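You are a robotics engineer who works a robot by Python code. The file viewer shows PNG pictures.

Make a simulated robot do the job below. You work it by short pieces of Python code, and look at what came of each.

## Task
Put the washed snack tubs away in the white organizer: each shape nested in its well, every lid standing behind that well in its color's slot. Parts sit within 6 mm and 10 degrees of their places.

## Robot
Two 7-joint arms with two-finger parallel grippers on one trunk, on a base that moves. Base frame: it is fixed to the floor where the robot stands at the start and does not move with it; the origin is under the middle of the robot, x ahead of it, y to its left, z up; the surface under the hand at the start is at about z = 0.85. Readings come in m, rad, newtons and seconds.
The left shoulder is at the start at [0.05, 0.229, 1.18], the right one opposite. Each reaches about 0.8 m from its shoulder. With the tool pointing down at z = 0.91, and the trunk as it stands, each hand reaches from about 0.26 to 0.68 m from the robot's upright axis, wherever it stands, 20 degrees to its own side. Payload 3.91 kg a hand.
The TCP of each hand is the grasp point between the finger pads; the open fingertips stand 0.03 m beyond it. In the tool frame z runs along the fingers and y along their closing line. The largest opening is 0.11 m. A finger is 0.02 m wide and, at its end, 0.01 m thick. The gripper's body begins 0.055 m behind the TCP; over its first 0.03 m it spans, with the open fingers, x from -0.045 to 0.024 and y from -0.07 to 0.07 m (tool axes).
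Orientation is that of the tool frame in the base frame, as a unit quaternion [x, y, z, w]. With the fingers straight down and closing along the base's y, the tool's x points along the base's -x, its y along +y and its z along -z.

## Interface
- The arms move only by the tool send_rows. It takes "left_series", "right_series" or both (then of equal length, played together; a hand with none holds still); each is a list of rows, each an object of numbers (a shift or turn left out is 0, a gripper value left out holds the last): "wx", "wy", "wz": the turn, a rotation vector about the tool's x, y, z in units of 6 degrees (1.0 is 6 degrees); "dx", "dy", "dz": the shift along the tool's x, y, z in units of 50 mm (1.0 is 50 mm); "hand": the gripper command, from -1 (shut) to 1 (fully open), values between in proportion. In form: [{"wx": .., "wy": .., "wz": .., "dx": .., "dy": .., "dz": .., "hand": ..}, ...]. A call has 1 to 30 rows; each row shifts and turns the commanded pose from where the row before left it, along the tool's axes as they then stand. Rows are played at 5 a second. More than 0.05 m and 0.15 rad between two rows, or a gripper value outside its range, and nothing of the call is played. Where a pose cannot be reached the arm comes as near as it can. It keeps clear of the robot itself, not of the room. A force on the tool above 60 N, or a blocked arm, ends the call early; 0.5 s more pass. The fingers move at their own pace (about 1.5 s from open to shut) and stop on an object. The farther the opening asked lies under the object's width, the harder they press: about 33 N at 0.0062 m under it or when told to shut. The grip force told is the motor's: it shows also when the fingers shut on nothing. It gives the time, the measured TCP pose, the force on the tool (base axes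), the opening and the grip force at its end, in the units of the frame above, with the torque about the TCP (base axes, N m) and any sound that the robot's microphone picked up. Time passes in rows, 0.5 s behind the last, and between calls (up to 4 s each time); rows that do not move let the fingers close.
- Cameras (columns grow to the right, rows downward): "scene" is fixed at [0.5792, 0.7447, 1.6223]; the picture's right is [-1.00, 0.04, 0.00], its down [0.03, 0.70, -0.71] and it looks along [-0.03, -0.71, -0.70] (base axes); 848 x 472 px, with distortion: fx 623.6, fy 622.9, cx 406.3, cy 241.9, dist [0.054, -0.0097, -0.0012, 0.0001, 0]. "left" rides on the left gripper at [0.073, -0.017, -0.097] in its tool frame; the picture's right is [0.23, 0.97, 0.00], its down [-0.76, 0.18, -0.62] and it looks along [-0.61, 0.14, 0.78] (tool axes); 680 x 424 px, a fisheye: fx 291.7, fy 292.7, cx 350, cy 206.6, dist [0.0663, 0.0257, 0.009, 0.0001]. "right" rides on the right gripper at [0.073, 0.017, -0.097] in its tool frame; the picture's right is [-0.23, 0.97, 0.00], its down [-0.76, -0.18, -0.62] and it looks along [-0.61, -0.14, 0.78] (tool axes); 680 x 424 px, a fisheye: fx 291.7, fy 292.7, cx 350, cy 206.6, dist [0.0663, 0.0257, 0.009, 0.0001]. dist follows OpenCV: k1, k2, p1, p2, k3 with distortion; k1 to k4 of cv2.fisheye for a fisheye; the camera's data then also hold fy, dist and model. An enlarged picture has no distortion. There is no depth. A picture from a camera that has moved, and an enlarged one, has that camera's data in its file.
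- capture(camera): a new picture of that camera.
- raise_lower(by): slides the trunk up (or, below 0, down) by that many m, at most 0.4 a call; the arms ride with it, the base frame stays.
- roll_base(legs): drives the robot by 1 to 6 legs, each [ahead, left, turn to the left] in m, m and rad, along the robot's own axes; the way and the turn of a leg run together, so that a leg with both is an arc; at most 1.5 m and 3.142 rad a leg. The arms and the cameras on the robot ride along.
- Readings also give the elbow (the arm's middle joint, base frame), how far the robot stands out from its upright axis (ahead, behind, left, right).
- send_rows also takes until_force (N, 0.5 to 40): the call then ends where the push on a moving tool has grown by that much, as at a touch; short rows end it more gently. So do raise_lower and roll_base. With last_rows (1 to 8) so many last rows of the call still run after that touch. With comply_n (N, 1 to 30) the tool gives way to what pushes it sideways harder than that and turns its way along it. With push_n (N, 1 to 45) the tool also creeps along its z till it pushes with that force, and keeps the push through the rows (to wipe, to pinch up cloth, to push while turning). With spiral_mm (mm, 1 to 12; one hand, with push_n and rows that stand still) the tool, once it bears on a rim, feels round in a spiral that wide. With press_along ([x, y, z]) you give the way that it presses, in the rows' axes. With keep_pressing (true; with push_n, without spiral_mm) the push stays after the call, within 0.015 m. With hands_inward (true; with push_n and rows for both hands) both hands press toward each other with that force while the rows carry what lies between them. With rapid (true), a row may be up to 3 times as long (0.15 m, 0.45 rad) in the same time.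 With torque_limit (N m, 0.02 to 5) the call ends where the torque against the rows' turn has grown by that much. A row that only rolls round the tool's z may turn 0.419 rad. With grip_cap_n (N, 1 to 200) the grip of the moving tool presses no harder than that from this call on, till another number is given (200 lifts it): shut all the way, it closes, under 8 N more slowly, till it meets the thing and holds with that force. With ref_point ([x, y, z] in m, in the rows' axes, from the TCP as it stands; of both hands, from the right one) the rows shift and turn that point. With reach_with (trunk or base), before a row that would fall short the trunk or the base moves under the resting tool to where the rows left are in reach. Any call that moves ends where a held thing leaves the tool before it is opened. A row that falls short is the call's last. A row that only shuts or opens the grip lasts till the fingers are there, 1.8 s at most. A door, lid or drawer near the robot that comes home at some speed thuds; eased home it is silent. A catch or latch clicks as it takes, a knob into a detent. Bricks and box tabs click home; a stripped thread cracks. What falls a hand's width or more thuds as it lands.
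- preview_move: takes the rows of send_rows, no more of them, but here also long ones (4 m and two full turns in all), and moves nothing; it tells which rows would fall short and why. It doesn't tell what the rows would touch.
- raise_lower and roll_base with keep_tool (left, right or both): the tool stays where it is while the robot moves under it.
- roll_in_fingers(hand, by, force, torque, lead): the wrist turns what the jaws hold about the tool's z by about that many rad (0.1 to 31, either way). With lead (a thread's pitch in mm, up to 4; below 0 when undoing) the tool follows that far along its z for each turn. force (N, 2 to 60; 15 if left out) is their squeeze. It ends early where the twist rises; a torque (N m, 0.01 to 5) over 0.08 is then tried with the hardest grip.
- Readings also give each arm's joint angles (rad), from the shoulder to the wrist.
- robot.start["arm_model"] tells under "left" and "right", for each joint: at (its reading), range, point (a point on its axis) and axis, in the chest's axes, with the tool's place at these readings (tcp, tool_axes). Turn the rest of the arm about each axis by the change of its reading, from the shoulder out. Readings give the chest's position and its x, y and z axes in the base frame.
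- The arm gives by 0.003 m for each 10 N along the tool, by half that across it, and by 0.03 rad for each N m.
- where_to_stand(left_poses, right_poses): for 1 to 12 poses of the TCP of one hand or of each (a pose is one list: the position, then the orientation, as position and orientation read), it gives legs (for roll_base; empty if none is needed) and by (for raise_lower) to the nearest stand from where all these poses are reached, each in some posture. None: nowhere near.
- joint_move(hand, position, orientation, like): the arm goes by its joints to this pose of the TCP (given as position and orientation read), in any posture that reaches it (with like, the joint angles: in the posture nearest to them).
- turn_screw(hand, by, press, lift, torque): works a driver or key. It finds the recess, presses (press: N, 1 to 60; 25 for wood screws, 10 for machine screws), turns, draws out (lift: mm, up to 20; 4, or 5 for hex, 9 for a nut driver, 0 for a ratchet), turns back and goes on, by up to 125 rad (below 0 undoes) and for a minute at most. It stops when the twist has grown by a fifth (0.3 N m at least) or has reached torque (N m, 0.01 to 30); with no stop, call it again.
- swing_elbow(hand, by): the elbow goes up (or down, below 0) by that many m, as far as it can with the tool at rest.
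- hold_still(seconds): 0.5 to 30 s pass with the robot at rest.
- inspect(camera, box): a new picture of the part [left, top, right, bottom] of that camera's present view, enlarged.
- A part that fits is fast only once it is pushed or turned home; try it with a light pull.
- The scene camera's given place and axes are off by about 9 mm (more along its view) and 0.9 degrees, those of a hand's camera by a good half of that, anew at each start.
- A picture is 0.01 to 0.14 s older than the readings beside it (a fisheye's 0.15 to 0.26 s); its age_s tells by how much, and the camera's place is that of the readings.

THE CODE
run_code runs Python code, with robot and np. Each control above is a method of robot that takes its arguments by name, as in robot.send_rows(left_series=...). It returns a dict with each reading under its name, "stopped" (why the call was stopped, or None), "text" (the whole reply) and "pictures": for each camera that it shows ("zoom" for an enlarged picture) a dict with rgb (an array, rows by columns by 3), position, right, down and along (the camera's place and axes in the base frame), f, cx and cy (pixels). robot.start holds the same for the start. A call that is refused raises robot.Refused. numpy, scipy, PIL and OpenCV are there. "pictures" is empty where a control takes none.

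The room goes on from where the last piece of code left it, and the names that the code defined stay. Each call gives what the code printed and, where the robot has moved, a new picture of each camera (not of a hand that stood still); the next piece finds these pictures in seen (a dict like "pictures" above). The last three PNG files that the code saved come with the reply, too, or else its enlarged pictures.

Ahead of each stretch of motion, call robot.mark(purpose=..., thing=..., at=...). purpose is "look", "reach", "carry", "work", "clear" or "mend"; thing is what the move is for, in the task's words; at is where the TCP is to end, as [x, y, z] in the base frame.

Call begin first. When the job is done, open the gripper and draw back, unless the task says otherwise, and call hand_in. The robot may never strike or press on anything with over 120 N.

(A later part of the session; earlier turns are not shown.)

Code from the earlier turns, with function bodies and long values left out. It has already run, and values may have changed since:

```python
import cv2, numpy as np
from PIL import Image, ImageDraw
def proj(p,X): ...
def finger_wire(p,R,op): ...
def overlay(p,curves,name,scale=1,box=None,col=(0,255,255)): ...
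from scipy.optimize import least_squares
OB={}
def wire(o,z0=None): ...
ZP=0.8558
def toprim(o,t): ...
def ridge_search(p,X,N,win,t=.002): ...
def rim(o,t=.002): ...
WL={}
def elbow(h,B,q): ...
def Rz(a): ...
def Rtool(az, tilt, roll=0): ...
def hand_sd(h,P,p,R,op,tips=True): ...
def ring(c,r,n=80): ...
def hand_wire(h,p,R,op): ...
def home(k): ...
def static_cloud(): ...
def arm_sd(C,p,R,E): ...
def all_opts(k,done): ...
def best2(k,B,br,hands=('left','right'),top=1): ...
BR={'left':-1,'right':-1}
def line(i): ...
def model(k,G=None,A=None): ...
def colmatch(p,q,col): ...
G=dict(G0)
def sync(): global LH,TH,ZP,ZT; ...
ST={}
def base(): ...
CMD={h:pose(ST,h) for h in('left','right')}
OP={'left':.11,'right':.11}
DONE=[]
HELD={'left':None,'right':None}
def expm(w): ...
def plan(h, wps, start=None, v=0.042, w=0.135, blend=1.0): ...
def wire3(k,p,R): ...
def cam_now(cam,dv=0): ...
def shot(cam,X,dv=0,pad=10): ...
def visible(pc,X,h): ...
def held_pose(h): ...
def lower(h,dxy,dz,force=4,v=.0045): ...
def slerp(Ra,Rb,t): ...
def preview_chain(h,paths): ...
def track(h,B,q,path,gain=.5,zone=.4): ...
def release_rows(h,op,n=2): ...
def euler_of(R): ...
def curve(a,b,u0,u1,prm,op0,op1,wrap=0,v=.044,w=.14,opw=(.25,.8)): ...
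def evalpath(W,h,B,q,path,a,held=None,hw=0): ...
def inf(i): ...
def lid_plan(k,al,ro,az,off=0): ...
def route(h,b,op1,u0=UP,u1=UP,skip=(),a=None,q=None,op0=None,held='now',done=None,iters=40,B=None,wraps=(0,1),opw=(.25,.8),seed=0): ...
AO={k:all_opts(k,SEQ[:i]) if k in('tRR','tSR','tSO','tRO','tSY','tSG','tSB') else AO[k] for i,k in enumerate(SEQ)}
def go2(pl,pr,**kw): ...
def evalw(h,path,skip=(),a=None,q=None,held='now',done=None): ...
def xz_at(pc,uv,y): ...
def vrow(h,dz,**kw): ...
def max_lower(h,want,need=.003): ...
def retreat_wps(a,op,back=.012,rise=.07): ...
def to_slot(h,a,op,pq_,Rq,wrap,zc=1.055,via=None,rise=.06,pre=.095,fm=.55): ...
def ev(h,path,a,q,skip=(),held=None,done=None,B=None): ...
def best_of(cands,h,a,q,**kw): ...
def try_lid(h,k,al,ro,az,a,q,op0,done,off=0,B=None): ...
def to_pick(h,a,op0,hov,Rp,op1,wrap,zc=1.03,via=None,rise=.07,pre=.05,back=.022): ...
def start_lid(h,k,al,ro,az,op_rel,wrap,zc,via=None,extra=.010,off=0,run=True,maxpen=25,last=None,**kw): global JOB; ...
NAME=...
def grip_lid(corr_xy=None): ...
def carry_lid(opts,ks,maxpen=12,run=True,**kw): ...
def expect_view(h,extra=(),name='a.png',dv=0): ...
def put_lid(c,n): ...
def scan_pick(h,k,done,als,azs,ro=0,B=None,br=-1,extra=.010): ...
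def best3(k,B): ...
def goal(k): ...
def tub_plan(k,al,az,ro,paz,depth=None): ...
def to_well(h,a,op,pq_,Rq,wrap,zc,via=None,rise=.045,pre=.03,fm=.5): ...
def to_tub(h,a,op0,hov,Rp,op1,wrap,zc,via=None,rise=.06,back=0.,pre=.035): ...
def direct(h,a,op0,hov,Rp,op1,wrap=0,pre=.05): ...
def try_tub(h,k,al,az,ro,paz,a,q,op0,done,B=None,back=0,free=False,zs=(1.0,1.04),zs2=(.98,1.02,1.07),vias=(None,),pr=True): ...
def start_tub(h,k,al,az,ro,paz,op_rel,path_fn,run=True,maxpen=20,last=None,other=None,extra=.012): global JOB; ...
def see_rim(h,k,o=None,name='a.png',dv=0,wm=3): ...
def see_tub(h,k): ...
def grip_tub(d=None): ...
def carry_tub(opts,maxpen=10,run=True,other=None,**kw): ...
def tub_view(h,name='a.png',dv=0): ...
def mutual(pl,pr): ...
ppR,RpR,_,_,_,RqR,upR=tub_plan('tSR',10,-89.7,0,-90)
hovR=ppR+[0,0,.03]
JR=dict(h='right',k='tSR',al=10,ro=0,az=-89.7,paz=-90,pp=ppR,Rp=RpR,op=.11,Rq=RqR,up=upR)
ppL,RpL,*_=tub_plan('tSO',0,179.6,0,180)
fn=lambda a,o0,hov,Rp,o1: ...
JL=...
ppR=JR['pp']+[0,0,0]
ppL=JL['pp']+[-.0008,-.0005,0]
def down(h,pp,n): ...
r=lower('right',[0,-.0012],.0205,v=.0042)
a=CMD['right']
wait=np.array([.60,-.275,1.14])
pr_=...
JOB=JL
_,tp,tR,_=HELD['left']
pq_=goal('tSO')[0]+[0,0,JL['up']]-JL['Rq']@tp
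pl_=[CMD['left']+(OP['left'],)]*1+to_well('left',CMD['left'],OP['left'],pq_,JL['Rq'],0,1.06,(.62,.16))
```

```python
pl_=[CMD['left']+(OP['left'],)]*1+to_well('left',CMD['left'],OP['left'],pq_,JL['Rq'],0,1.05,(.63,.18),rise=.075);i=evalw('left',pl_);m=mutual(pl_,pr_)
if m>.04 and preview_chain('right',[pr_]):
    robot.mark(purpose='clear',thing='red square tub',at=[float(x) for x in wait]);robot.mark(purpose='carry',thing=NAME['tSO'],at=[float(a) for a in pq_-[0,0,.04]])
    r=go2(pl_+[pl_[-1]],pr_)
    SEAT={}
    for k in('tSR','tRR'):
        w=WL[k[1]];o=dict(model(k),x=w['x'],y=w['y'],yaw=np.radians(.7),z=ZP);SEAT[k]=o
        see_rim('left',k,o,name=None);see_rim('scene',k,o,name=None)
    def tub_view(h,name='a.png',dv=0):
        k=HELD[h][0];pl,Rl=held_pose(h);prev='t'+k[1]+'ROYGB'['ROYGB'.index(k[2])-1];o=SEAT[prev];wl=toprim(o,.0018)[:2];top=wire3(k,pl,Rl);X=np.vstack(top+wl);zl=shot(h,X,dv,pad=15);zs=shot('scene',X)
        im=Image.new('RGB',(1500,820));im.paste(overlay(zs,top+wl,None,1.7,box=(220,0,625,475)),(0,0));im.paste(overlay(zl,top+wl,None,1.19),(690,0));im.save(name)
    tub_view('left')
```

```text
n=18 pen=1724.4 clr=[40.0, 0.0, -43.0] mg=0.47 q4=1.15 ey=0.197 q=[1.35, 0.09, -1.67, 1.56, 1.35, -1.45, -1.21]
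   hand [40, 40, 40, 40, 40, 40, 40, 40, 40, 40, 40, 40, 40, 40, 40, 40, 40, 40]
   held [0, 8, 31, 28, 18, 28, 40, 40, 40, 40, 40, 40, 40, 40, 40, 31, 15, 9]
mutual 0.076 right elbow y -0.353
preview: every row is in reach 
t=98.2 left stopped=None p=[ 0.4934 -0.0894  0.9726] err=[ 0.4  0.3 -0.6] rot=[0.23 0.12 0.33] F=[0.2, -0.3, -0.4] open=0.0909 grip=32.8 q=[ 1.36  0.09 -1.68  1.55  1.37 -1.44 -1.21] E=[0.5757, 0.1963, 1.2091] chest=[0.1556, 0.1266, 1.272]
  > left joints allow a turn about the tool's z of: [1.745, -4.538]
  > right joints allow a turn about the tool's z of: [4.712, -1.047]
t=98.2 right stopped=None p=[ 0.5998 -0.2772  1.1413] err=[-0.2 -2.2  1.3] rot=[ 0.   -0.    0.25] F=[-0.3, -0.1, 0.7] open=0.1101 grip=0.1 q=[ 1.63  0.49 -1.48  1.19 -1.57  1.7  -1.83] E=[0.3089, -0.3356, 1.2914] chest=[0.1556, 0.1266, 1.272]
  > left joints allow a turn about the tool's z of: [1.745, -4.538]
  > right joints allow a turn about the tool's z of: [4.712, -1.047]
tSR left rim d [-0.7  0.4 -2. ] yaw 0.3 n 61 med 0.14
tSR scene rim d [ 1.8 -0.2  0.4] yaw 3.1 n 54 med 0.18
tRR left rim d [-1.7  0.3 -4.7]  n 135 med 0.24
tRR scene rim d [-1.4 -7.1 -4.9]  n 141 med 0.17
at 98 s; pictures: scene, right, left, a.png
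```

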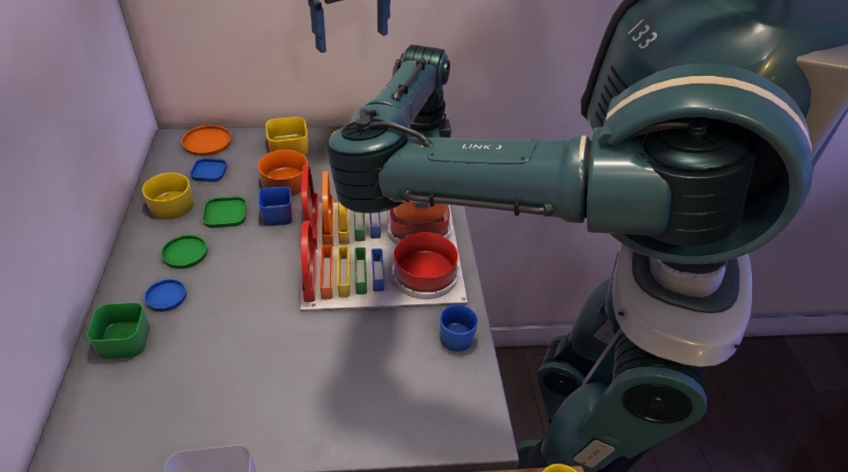

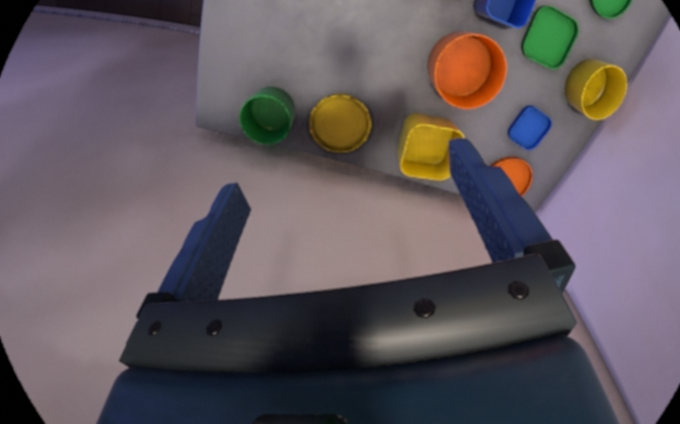

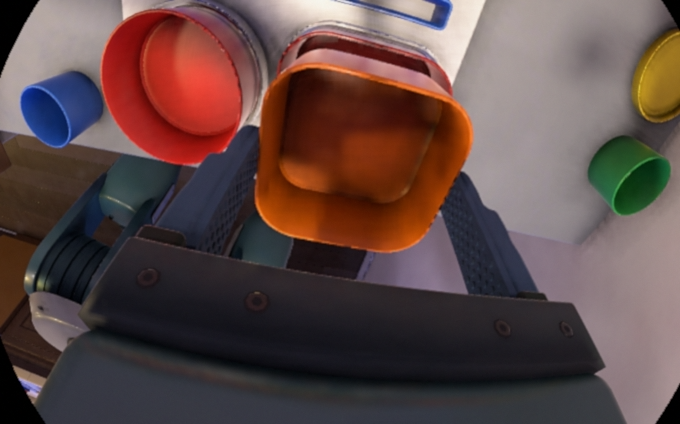

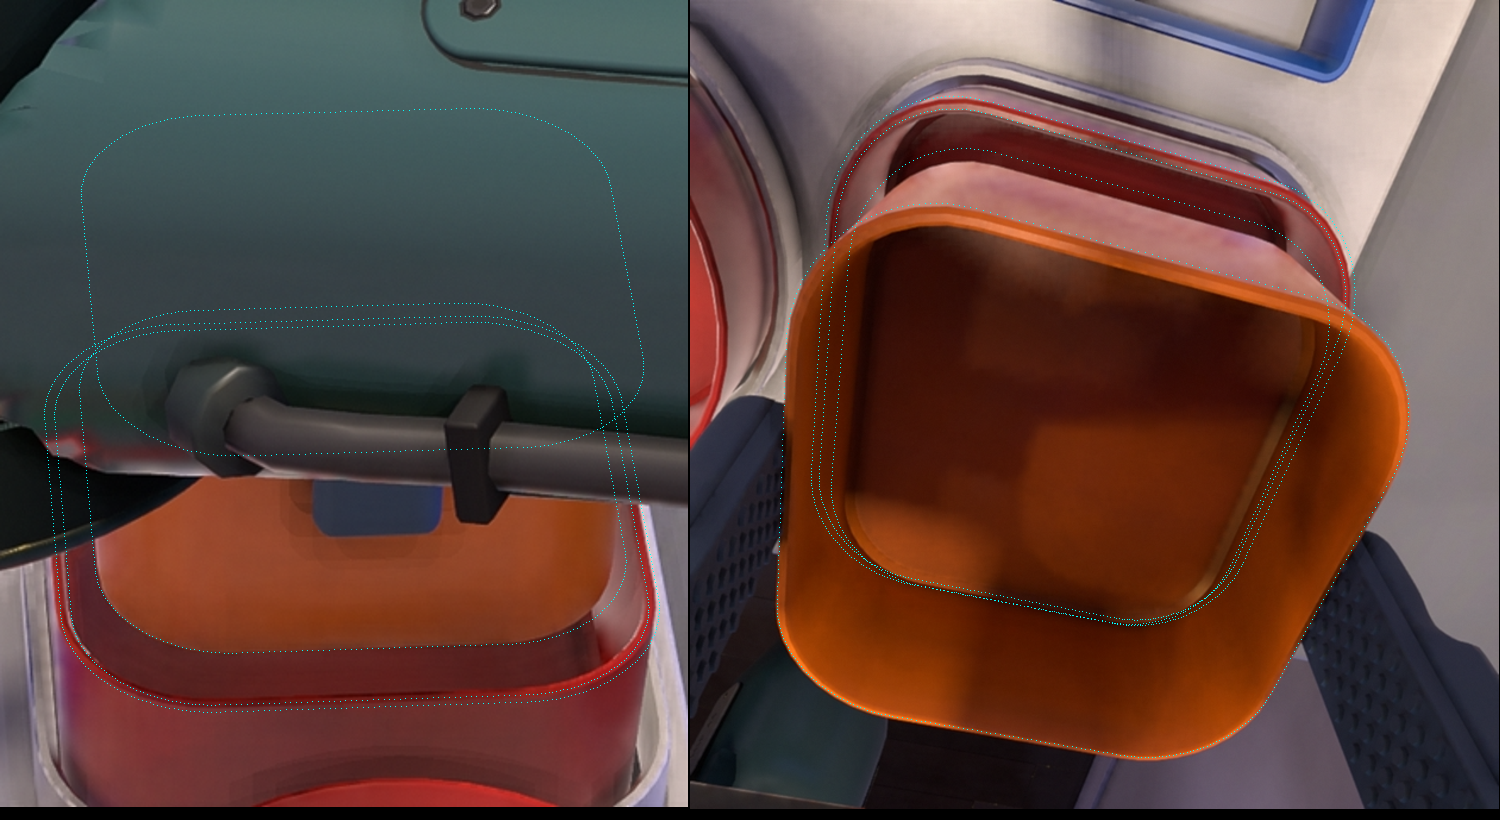

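```python
def fit_rim3(k,o,cams,tilt=True,name='a.png',wins=(3,1.5,.8),t=.0018):
    X0,N0=rim(o,t);c0=np.array([o['x'],o['y'],o['z']+o['h']]);zs=[(c,shot(c,X0,dv)) for c,dv in cams];sd=np.array([.004,.004,.004,.05 if tilt else 1e-4,.05 if tilt else 1e-4,.05 if not o['round'] else 1e-4]);x=np.zeros(6)
    XX=lambda x:(X0-c0)@expm(x[3:]).T+c0+x[:3]
    for w_ in wins:
        obs=[]
        for c,z in zs:
            if k[-1]=='B': z['lum']=z['rgb'][...,1].astype(np.float32)
            X=XX(x);ppm=z['f']/np.linalg.norm(X-z['position'],axis=1)/1000;q,n,ok=ridge_search(z,X,N0,max(2,w_*np.median(ppm)),.0016);ok&=colmatch(z,q,o['col'])
            if c!='scene': ok&=visible(z,X,c)
            obs.append((z,q,n,ok,ppm))
        f=lambda x:np.concatenate([(((proj(z,XX(x))-q)*n).sum(1)/ppm)[ok]*.5 for z,q,n,ok,ppm in obs]+[x/sd*.5])
        s=least_squares(f,x,x_scale=sd,loss='cauchy',f_scale=.2);x=s.x
    print(k,'rim off',(x[:3]*1000).round(1),'rot',np.degrees(x[3:]).round(1),[int(o_[3].sum()) for o_ in obs])
    if name:
        ims=[overlay(z,[XX(x),X0[::2]] if False else [XX(x)],None,1.1) for c,z in zs];im=Image.new('RGB',(sum(i.width for i in ims),max(i.height for i in ims)));u=0
        for i in ims: im.paste(i,(u,0));u+=i.width
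        im.save(name)
    return x
fit_rim3('tRR',SEAT['tRR'],[('scene',0),('left',0)])
o=SEAT['tRR'];z=shot('scene',np.vstack(wire(o)+toprim(model('wR'),.002)));overlay(z,wire(o)+toprim(model('wR'),.0018)[:2],'b.png',1.8)
```

```text
tRR rim off [-0.9 -1.5  0.8] rot [0.4 0.6 0. ] [119, 53]
at 98 s; pictures: a.png, b.png
```

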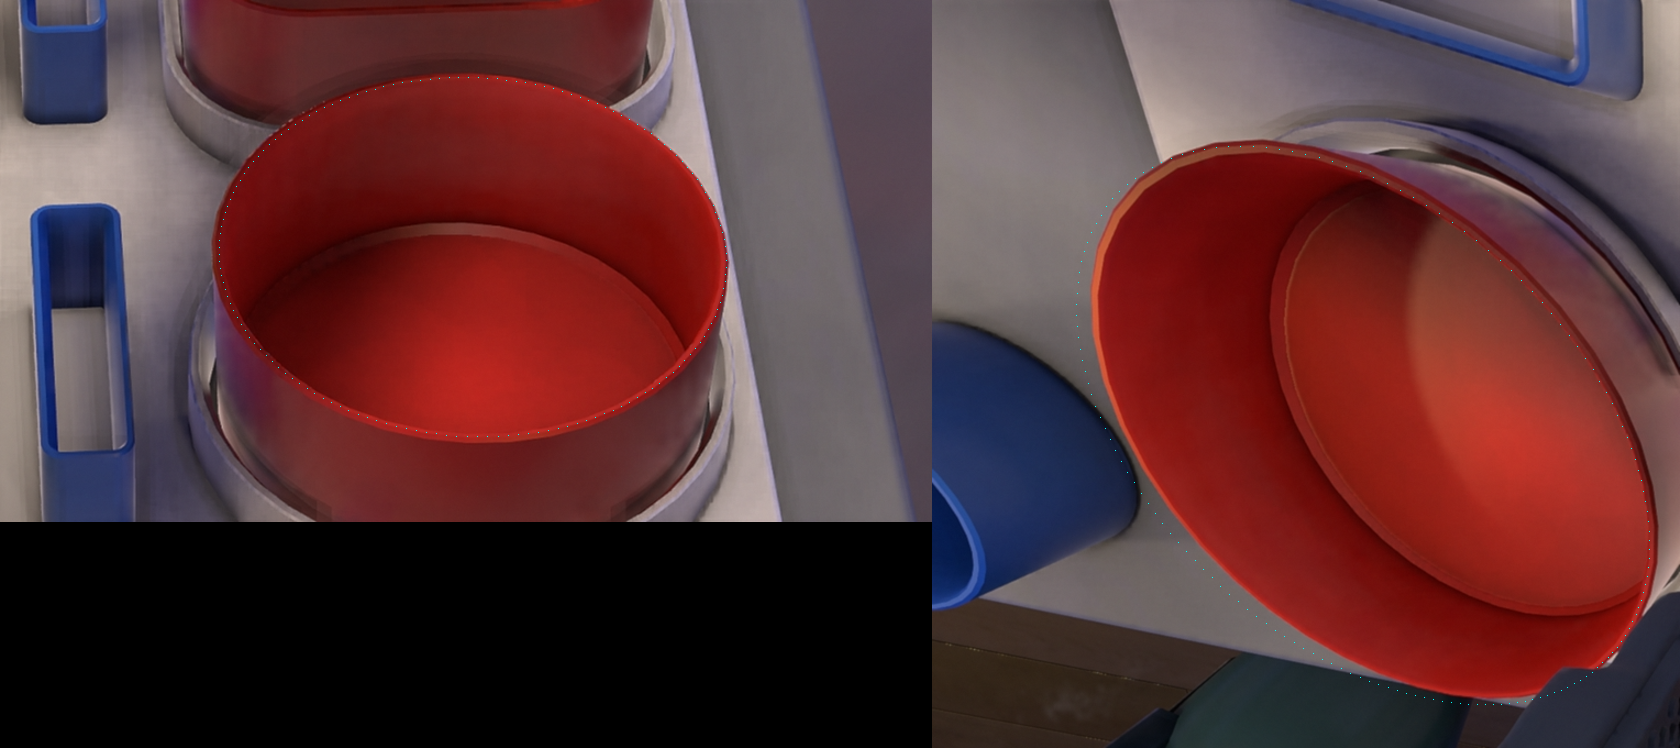

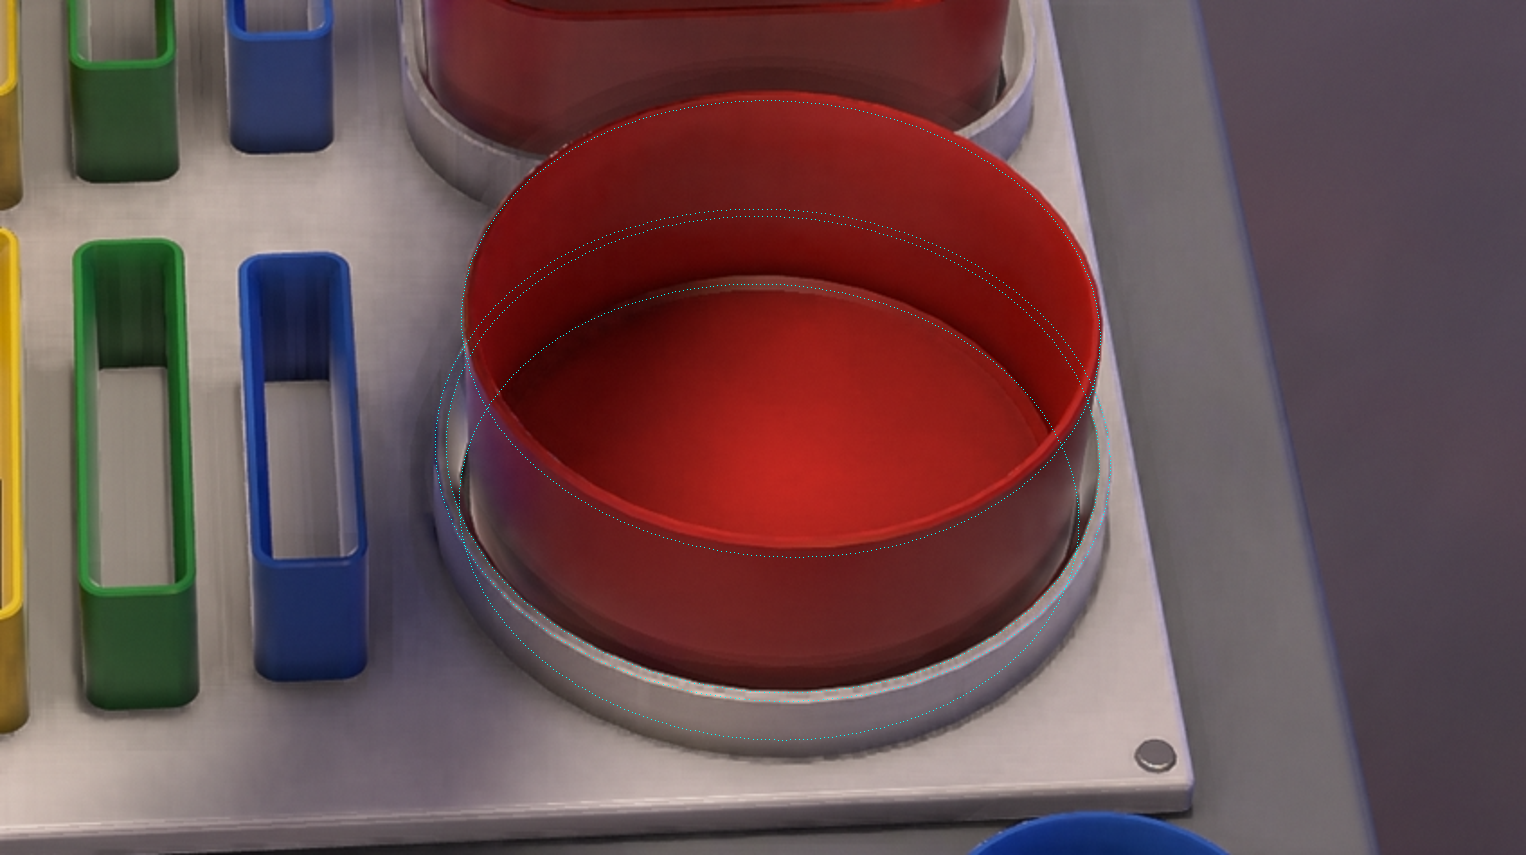

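```python
G['dP']=.0068;sync();STAT=static_cloud();SEAT['tRR']['z']=SEAT['tSR']['z']=ZP
def nest(h,dxy=(0,0),gap=.002):
    k=HELD[h][0];prev='t'+k[1]+'ROYGB'['ROYGB'.index(k[2])-1];rimz=SEAT[prev]['z']+SEAT[prev]['h'];p,R=CMD[h]
    low=min((p+R@np.array([s*.01,0,.03]))[2] for s in(1,-1));dz=low-rimz-gap;print('lower',round(dz,4));r=lower(h,dxy,dz,v=.0049)
    w=WL[k[1]];SEAT[k]=dict(model(k),x=w['x'],y=w['y'],yaw=np.radians(.7),z=goal(k)[0][2]);return r
r=nest('left')
q=np.array(ST['left_joint angles']);dn=DONE+['tSO']
to_pick.__defaults__=(1.03,None,.07,.05,.0)
for al,ro,az in((45,0,-15),(42,0,-18),(45,180,-15),(50,180,-15)): out=try_lid('left','lRB',al,ro,az,CMD['left'],q,.10,dn)
to_pick.__defaults__=(1.03,None,.07,.05,.022)
```

```text
lower 0.0408
t=100.4 left stopped=None p=[ 0.4941 -0.0903  0.9346] err=[ 1.1 -0.6  2.2] rot=[-0.12  0.11  0.22] F=[-1.0, -0.9, 2.0] open=0.0909 grip=33.1 q=[ 1.3   0.08 -1.73  1.5   1.31 -1.38 -1.23] E=[0.571, 0.1926, 1.1847] chest=[0.1554, 0.1266, 1.2721]
  > left joints allow a turn about the tool's z of: [1.745, -4.887]
lRB (45, 0, -15) pick clr 6 
   n=28 pen=1.9 clr=[5.0, 40.0, 72.0] mg=0.47 q4=0.92 ey=0.195 q=[1.04, 0.44, -1.35, 0.92, 0.5, -0.73, 1.05] opt=(0, 1.06) 
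   n=28 pen=0.8 clr=[9.0, 4.0, 187.0] mg=0.26 q4=0.87 ey=0.207 q=[1.51, 0.13, -2.24, 2.0, 0.72, -1.64, -0.56] opt=(0, 1.07)
lRB (42, 0, -18) pick clr 4 
   n=27 pen=3.4 clr=[5.0, 40.0, 72.0] mg=0.47 q4=0.89 ey=0.195 q=[1.06, 0.44, -1.35, 0.89, 0.64, -0.71, 0.89] opt=(0, 1.06) 
   n=28 pen=0.2 clr=[8.0, 4.0, 188.0] mg=0.23 q4=0.84 ey=0.196 q=[1.51, 0.09, -2.28, 1.99, 0.7, -1.68, -0.52] opt=(0, 1.07)
lRB (45, 180, -15) pick clr 6 
   n=18 pen=1.7 clr=[5.0, 40.0, 71.0] mg=0.49 q4=0.92 ey=0.195 q=[1.25, 0.44, -1.83, 0.92, 0.68, -0.62, -1.83] opt=(0, 1.06) 
   n=31 pen=14.6 clr=[9.0, 4.0, 188.0] mg=0.01 q4=0.87 ey=0.264 q=[1.21, 0.3, -1.95, 2.0, 0.45, -1.84, 2.28] opt=(1, 1.07)
lRB (50, 180, -15) pick clr 7 
   n=18 pen=2.0 clr=[5.0, 40.0, 73.0] mg=0.49 q4=0.97 ey=0.195 q=[1.23, 0.46, -1.85, 0.97, 0.47, -0.62, -1.63] opt=(0, 1.06) 
   n=31 pen=17.3 clr=[11.0, 4.0, 192.0] mg=0.01 q4=0.92 ey=0.285 q=[1.14, 0.36, -1.82, 2.02, 0.46, -1.82, 2.17] opt=(1, 1.04)
at 100 s; pictures: scene, left
```

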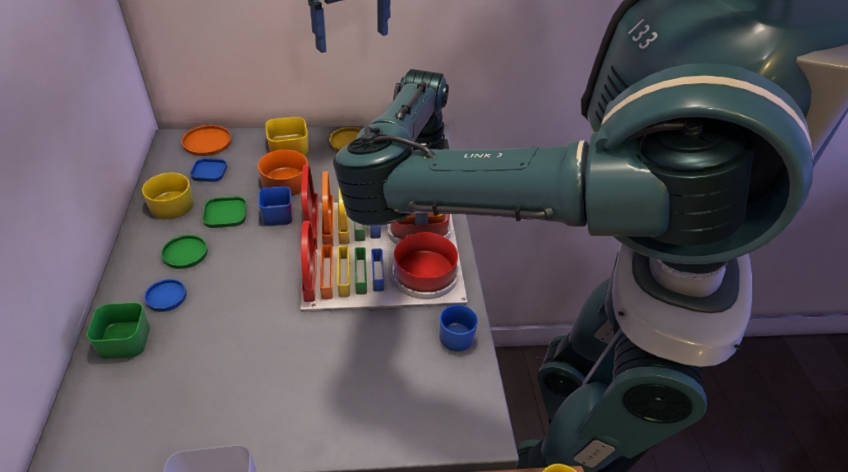

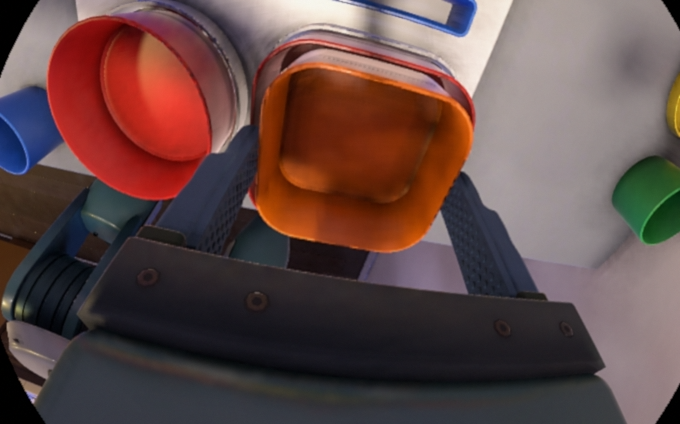

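```python
p,R=CMD['left'];X=np.array([p+R@np.array([a,s*.05,.03+b]) for a in(-.03,.03) for b in(-.02,.02) for s in(1,)]);X2=np.array([p+R@np.array([a,-.05,.03+b]) for a in(-.03,.03) for b in(-.02,.02)])
w=[finger_wire(p,R,.0909)]+toprim(SEAT['tSR'],.0018)[:2]
im=Image.new('RGB',(1360,680+475));im.paste(overlay(shot('left',X),w,None),(0,0));im.paste(overlay(shot('left',X2),w,None),(680,0));im.paste(overlay(shot('scene',np.vstack(wire(SEAT['tSR']))),w,None),(0,680));im.save('a.png')
```

```text
at 100 s; pictures: a.png
```

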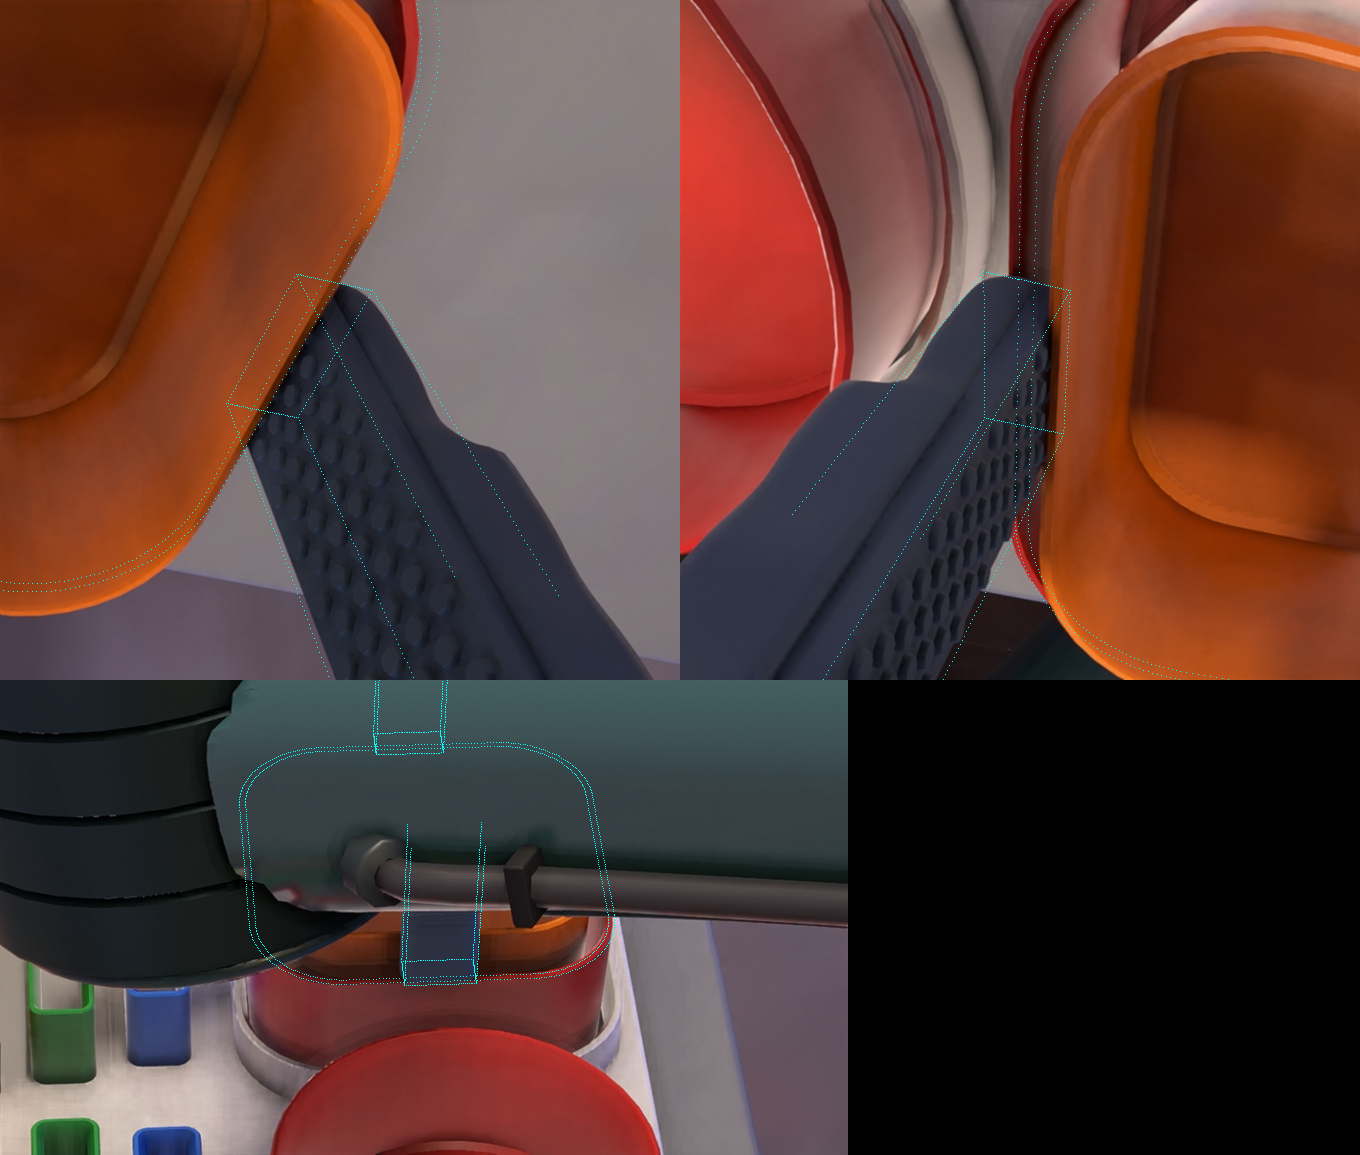

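```python
HELD['left']=None;DONE.append('tSO')
start_lid('left','lRB',45,0,-13,.101,0,1.06,last='orange square tub',back=0.)
x=fit_rim3('tSO',SEAT['tSO'],[('scene',0)],tilt=False,name='b.png')
```

```text
n=29 pen=0.9 clr=[2.0, 40.0, 72.0] mg=0.46 q4=0.91 ey=0.194 q=[1.05, 0.43, -1.37, 0.91, 0.48, -0.75, 1.1]
   hand [2, 7, 28, 40, 40, 40, 40, 40, 40, 40, 40, 40, 40, 40, 40, 40, 40, 40, 40, 40, 40, 40, 40, 40, 40, 35, 11, 6, 6]
preview: every row is in reach 
t=106.8 left stopped=None p=[0.8923 0.0656 0.9009] err=[ 0.5  0.7 -0.1] rot=[-0.03  0.03  0.18] F=[0.2, -1.0, 0.0] open=0.0727 grip=0.1 q=[ 1.05  0.43 -1.36  0.92  0.48 -0.76  1.1 ] E=[0.5735, 0.3075, 1.1277] chest=[0.155, 0.1261, 1.272]
  > left joints allow a turn about the tool's z of: [4.712, -3.142]
lRB fit d [ 0.1  0.7 -2.9] rot [ 0. -0.  0.] n [100] med 0.03
seen [0.9058 0.0624 0.8468] mapped [0.9056 0.0618 0.8497]
tSO rim off [0.5 2.5 5.1] rot [-0.   0.   0.1] [160]
at 107 s; pictures: scene, left, a.png, b.png
```

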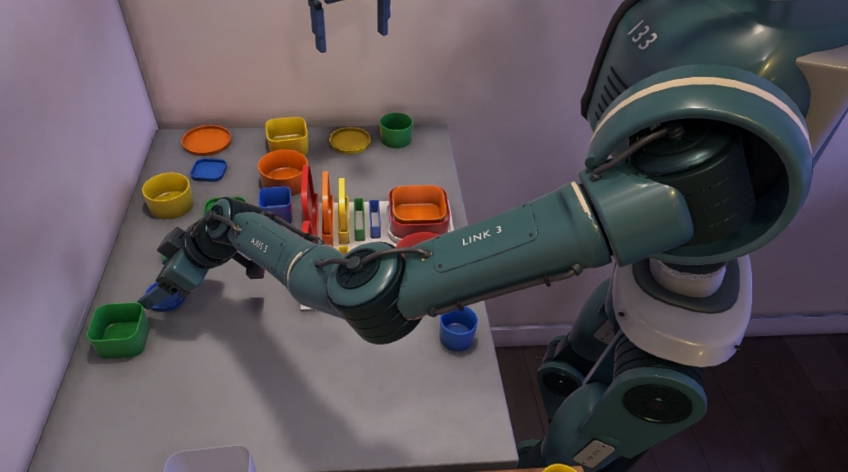

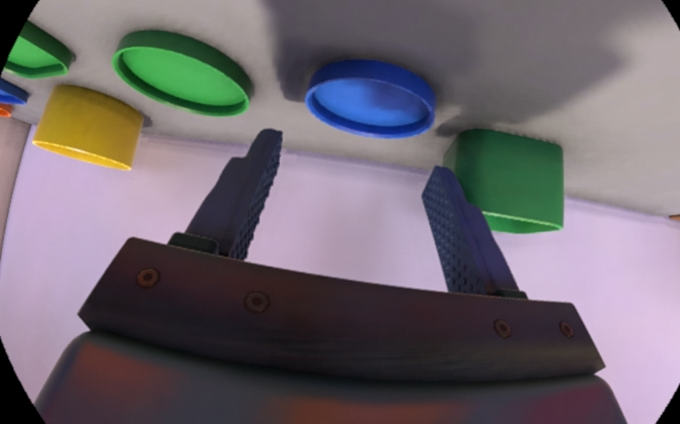

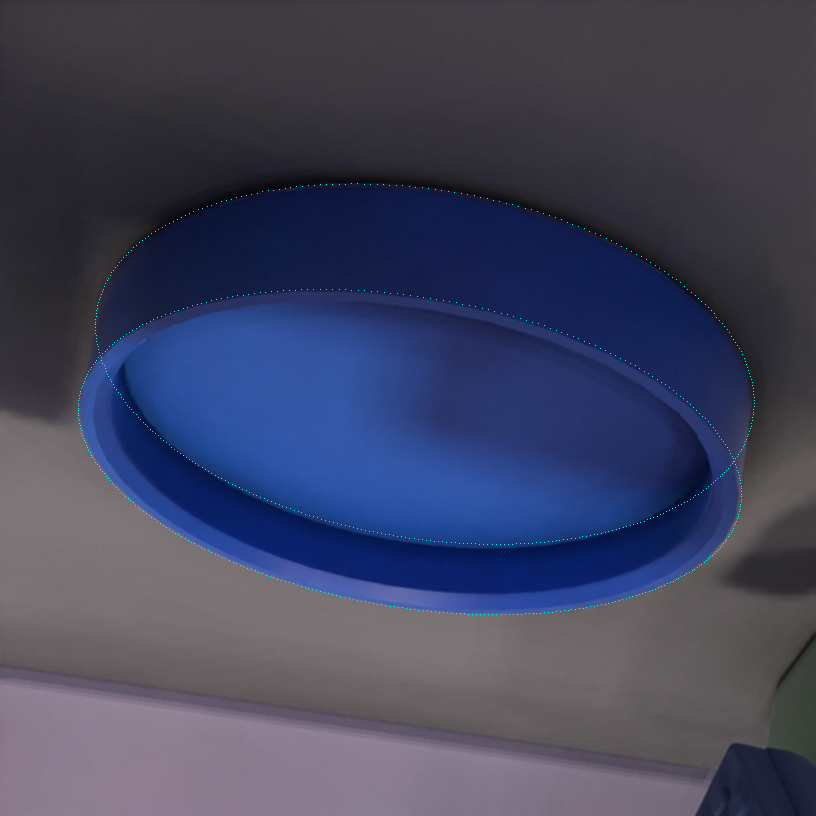

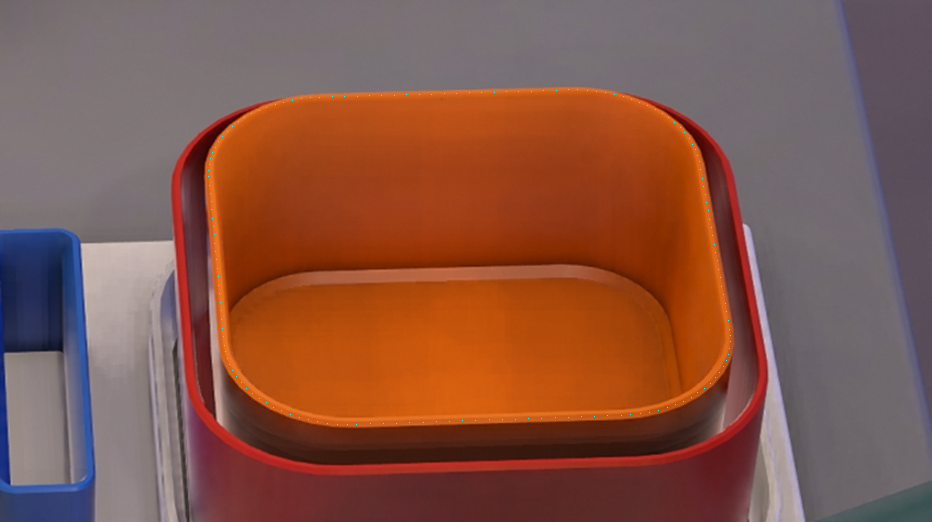

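```python
FLOOR=.005;SEAT['tSO']['z']=ZP+.0053
if grip_lid():
    IH=cam_now('left')['rgb'].copy()
    c,n=carry_lid([(0,1.06),(0,1.05,(.74,.13)),(0,1.07,(.72,.10))],['sRB','sRG','sRY','sRO','sSB','sSG'],pre=.06)
```

```text
t=108.1 left stopped=None p=[0.8913 0.0657 0.8821] err=[-0.6  0.3  3.1] rot=[-0.14  0.04  0.14] F=[0.3, 0.0, -0.2] open=0.0727 grip=0.1 q=[ 1.02  0.4  -1.36  0.84  0.46 -0.7   1.11] E=[0.5699, 0.3013, 1.1216] chest=[0.1551, 0.1261, 1.272]
  > left joints allow a turn about the tool's z of: [4.712, -3.142]
t=108.8 left stopped=None p=[0.8913 0.0657 0.8821] err=[-0.6  0.3  3.1] rot=[-0.14  0.04  0.14] F=[0.5, -0.6, -0.4] open=0.0603 grip=33.2 q=[ 1.02  0.4  -1.36  0.84  0.46 -0.7   1.11] E=[0.5699, 0.3013, 1.1216] chest=[0.155, 0.1261, 1.272]
  > left joints allow a turn about the tool's z of: [4.712, -3.142]
lRB fit d [-0.2  0.3 -0.8] rot [ 0.  -0.1 -0. ] n [61] med 0.0
in tool frame [11.4  0.3 31.1] axis [-0.706 -0.001 -0.708] xaxis [-0.708 -0.     0.706]
world diff [-0.2  0.3 -0.8]
n=28 pen=3.5 clr=[10.0, 4.0, 189.0] mg=0.28 q4=0.86 ey=0.211 q=[1.5, 0.14, -2.23, 2.01, 0.71, -1.65, -0.58] opt=(0, 1.06)
preview: every row is in reach 
t=114.8 left stopped=None p=[0.5429 0.0346 0.9378] err=[-1.  -0.7  0.2] rot=[-0.08 -0.18  0.38] F=[-0.1, -0.4, -0.9] open=0.0603 grip=32.8 q=[ 1.44  0.16 -2.2   1.98  0.66 -1.69 -0.61] E=[0.5862, 0.218, 1.2294] chest=[0.1565, 0.1263, 1.2795]
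  > left joints allow a turn about the tool's z of: [2.618, -4.887]
localize left [-2.1  2.  -1.8] [-0.68 -0.44  0.27] [6, 67, 160, 160, 76, 158] med 0.12
by grasp: lRB centre off [-0.8  1.4 37.9] bottom x off -0.4 yaw 0.3 lean -0.7 
lRB fit d [ 1.6 -0.9 -2.7] rot [-0.   0.5 -0.2] n [94] med 0.13
lRB centre off [ 0.8  0.5 35.2] bottom x off 0.9 yaw 0.1 lean -0.2
at 115 s; pictures: scene, left, a.png
```

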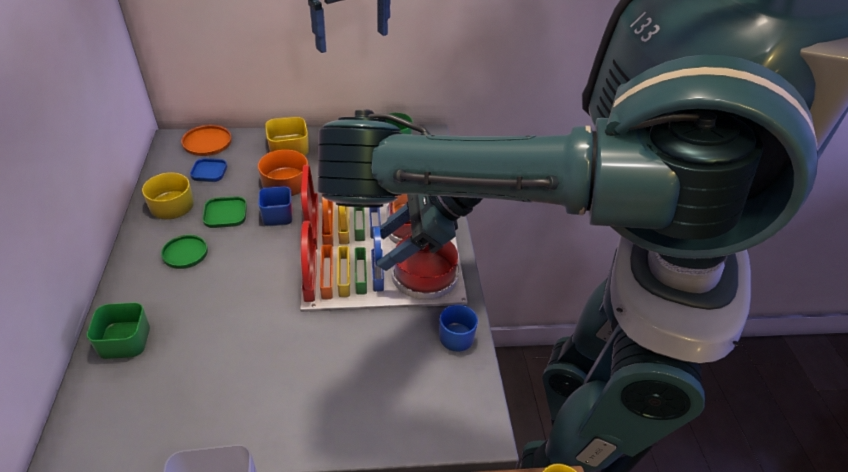

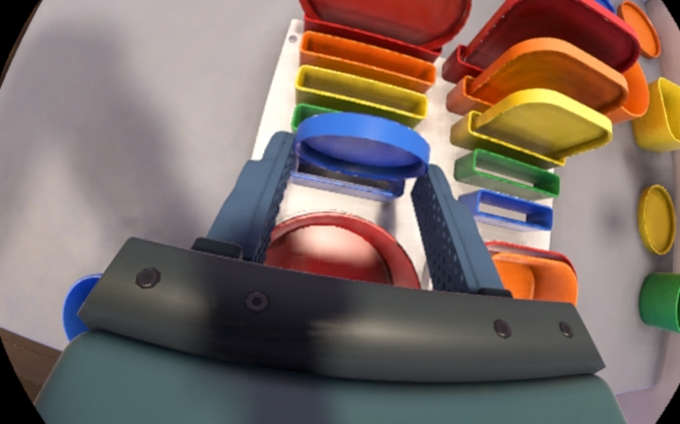

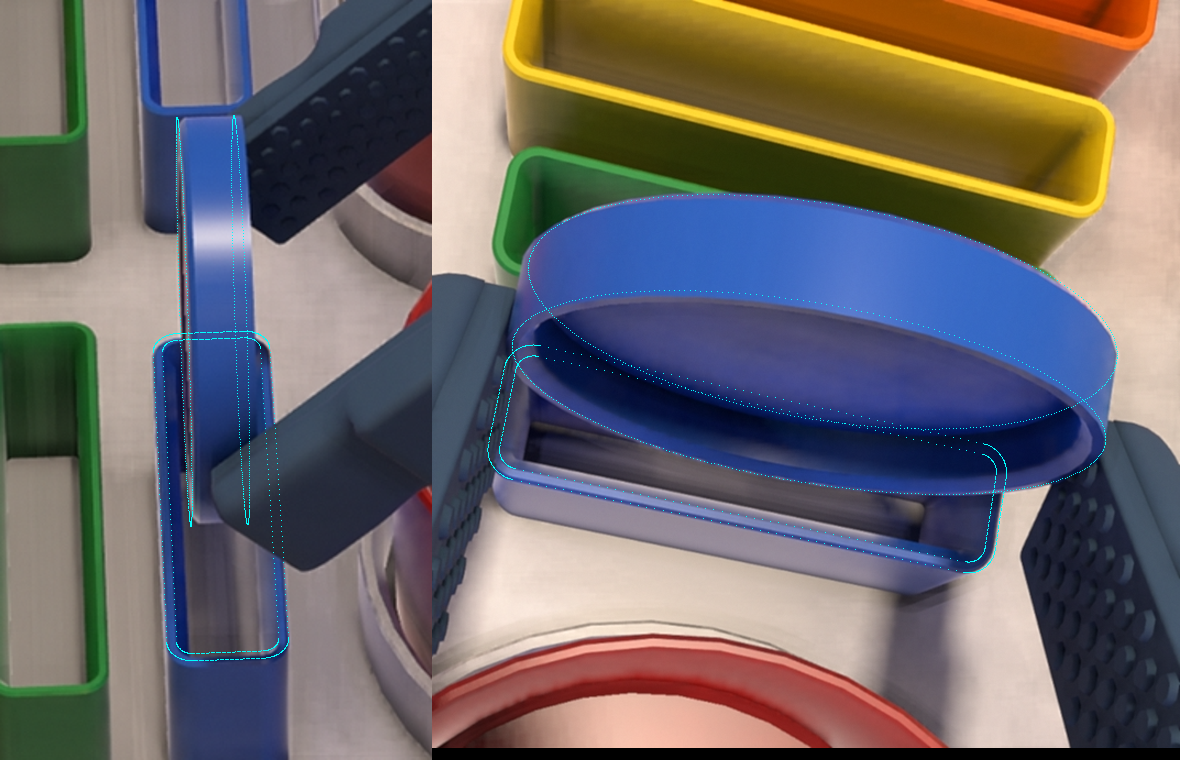

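```python
G['SH']-=.0011;G['WH']-=.0011;sync();STAT=static_cloud()
c[0]=.0003;r=put_lid(c,n)
dn=DONE+['lRB'];SEQ3=['tRO','tSY','tRY','tRG','tRB','lRY','lRO','lSB']
for i,k in enumerate(SEQ3): AO[k]=[x for x in all_opts(k,dn+SEQ3[:i]) if not(k[0]=='l' and x['tag'][0]>45 and x['tag'][1]==0)]
AO['lRG']=[x for x in all_opts('lRG',dn+SEQ3) if not(x['tag'][0]>45 and x['tag'][1]==0)]
res={};KS=SEQ3[:-1]+['lRG']
for bx in(.15,.17,.19,.21):
    for by in(.02,.05,.08,.11):
        for hd in(25,18,11,4):
            for tz in(1.2,1.275):
                B=[bx,by,np.radians(hd),tz];res[(bx,by,hd,tz)]=[best2(k,B,BR,('right',) if k!='tRB' else('left','right'))[0] for k in KS]
SK=list(res);A=np.array([[min(x[1],x[2]) for x in res[s]] for s in SK])
print(' '*24,' '.join(KS))
for i in np.argsort(-(A[:,:7].min(1)+.3*A.clip(0,.4).mean(1)))[:8]: line(i)
```

```text
lower 0.0232 of 0.0352
t=116.4 left stopped=None p=[0.5438 0.0338 0.9165] err=[ 0.2 -0.9  2.1] rot=[-0.18 -0.03  0.34] F=[-2.0, -0.4, 0.3] open=0.0603 grip=32.7 q=[ 1.4   0.15 -2.22  1.93  0.62 -1.66 -0.6 ] E=[0.5823, 0.2158, 1.2149] chest=[0.1563, 0.1264, 1.2795]
  > left joints allow a turn about the tool's z of: [2.618, -4.887]
                         tRO tSY tRY tRG tRB lRY lRO lRG
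(0.15, 0.08, 25, 1.275)  44r 34r 37r 45r 52r 33r 38r 26r
(0.17, 0.08, 18, 1.275)  49r 32r 34r 42r 47r 37r 41r 30r
(0.19, 0.08, 11, 1.275)  46r 31r 29r 33r 48l 40r 44r 29r
(0.17, 0.08, 25, 1.275)  42r 30r 53r 45r 52r 29r 34r 20r
(0.17, 0.11, 18, 1.275)  50r 35r 29r 44r 45l 32r 36r 25r
(0.15, 0.02, 25, 1.275)  44r 27r 40r 39r 46l 40r 47r 39r
(0.15, 0.11, 25, 1.275)  51r 39r 30r 52r 51r 28r 33r 22r
(0.17, 0.02, 25, 1.275)  29r 28r 56r 39r 49l 37r 45r 35r
at 116 s; pictures: scene, left
```

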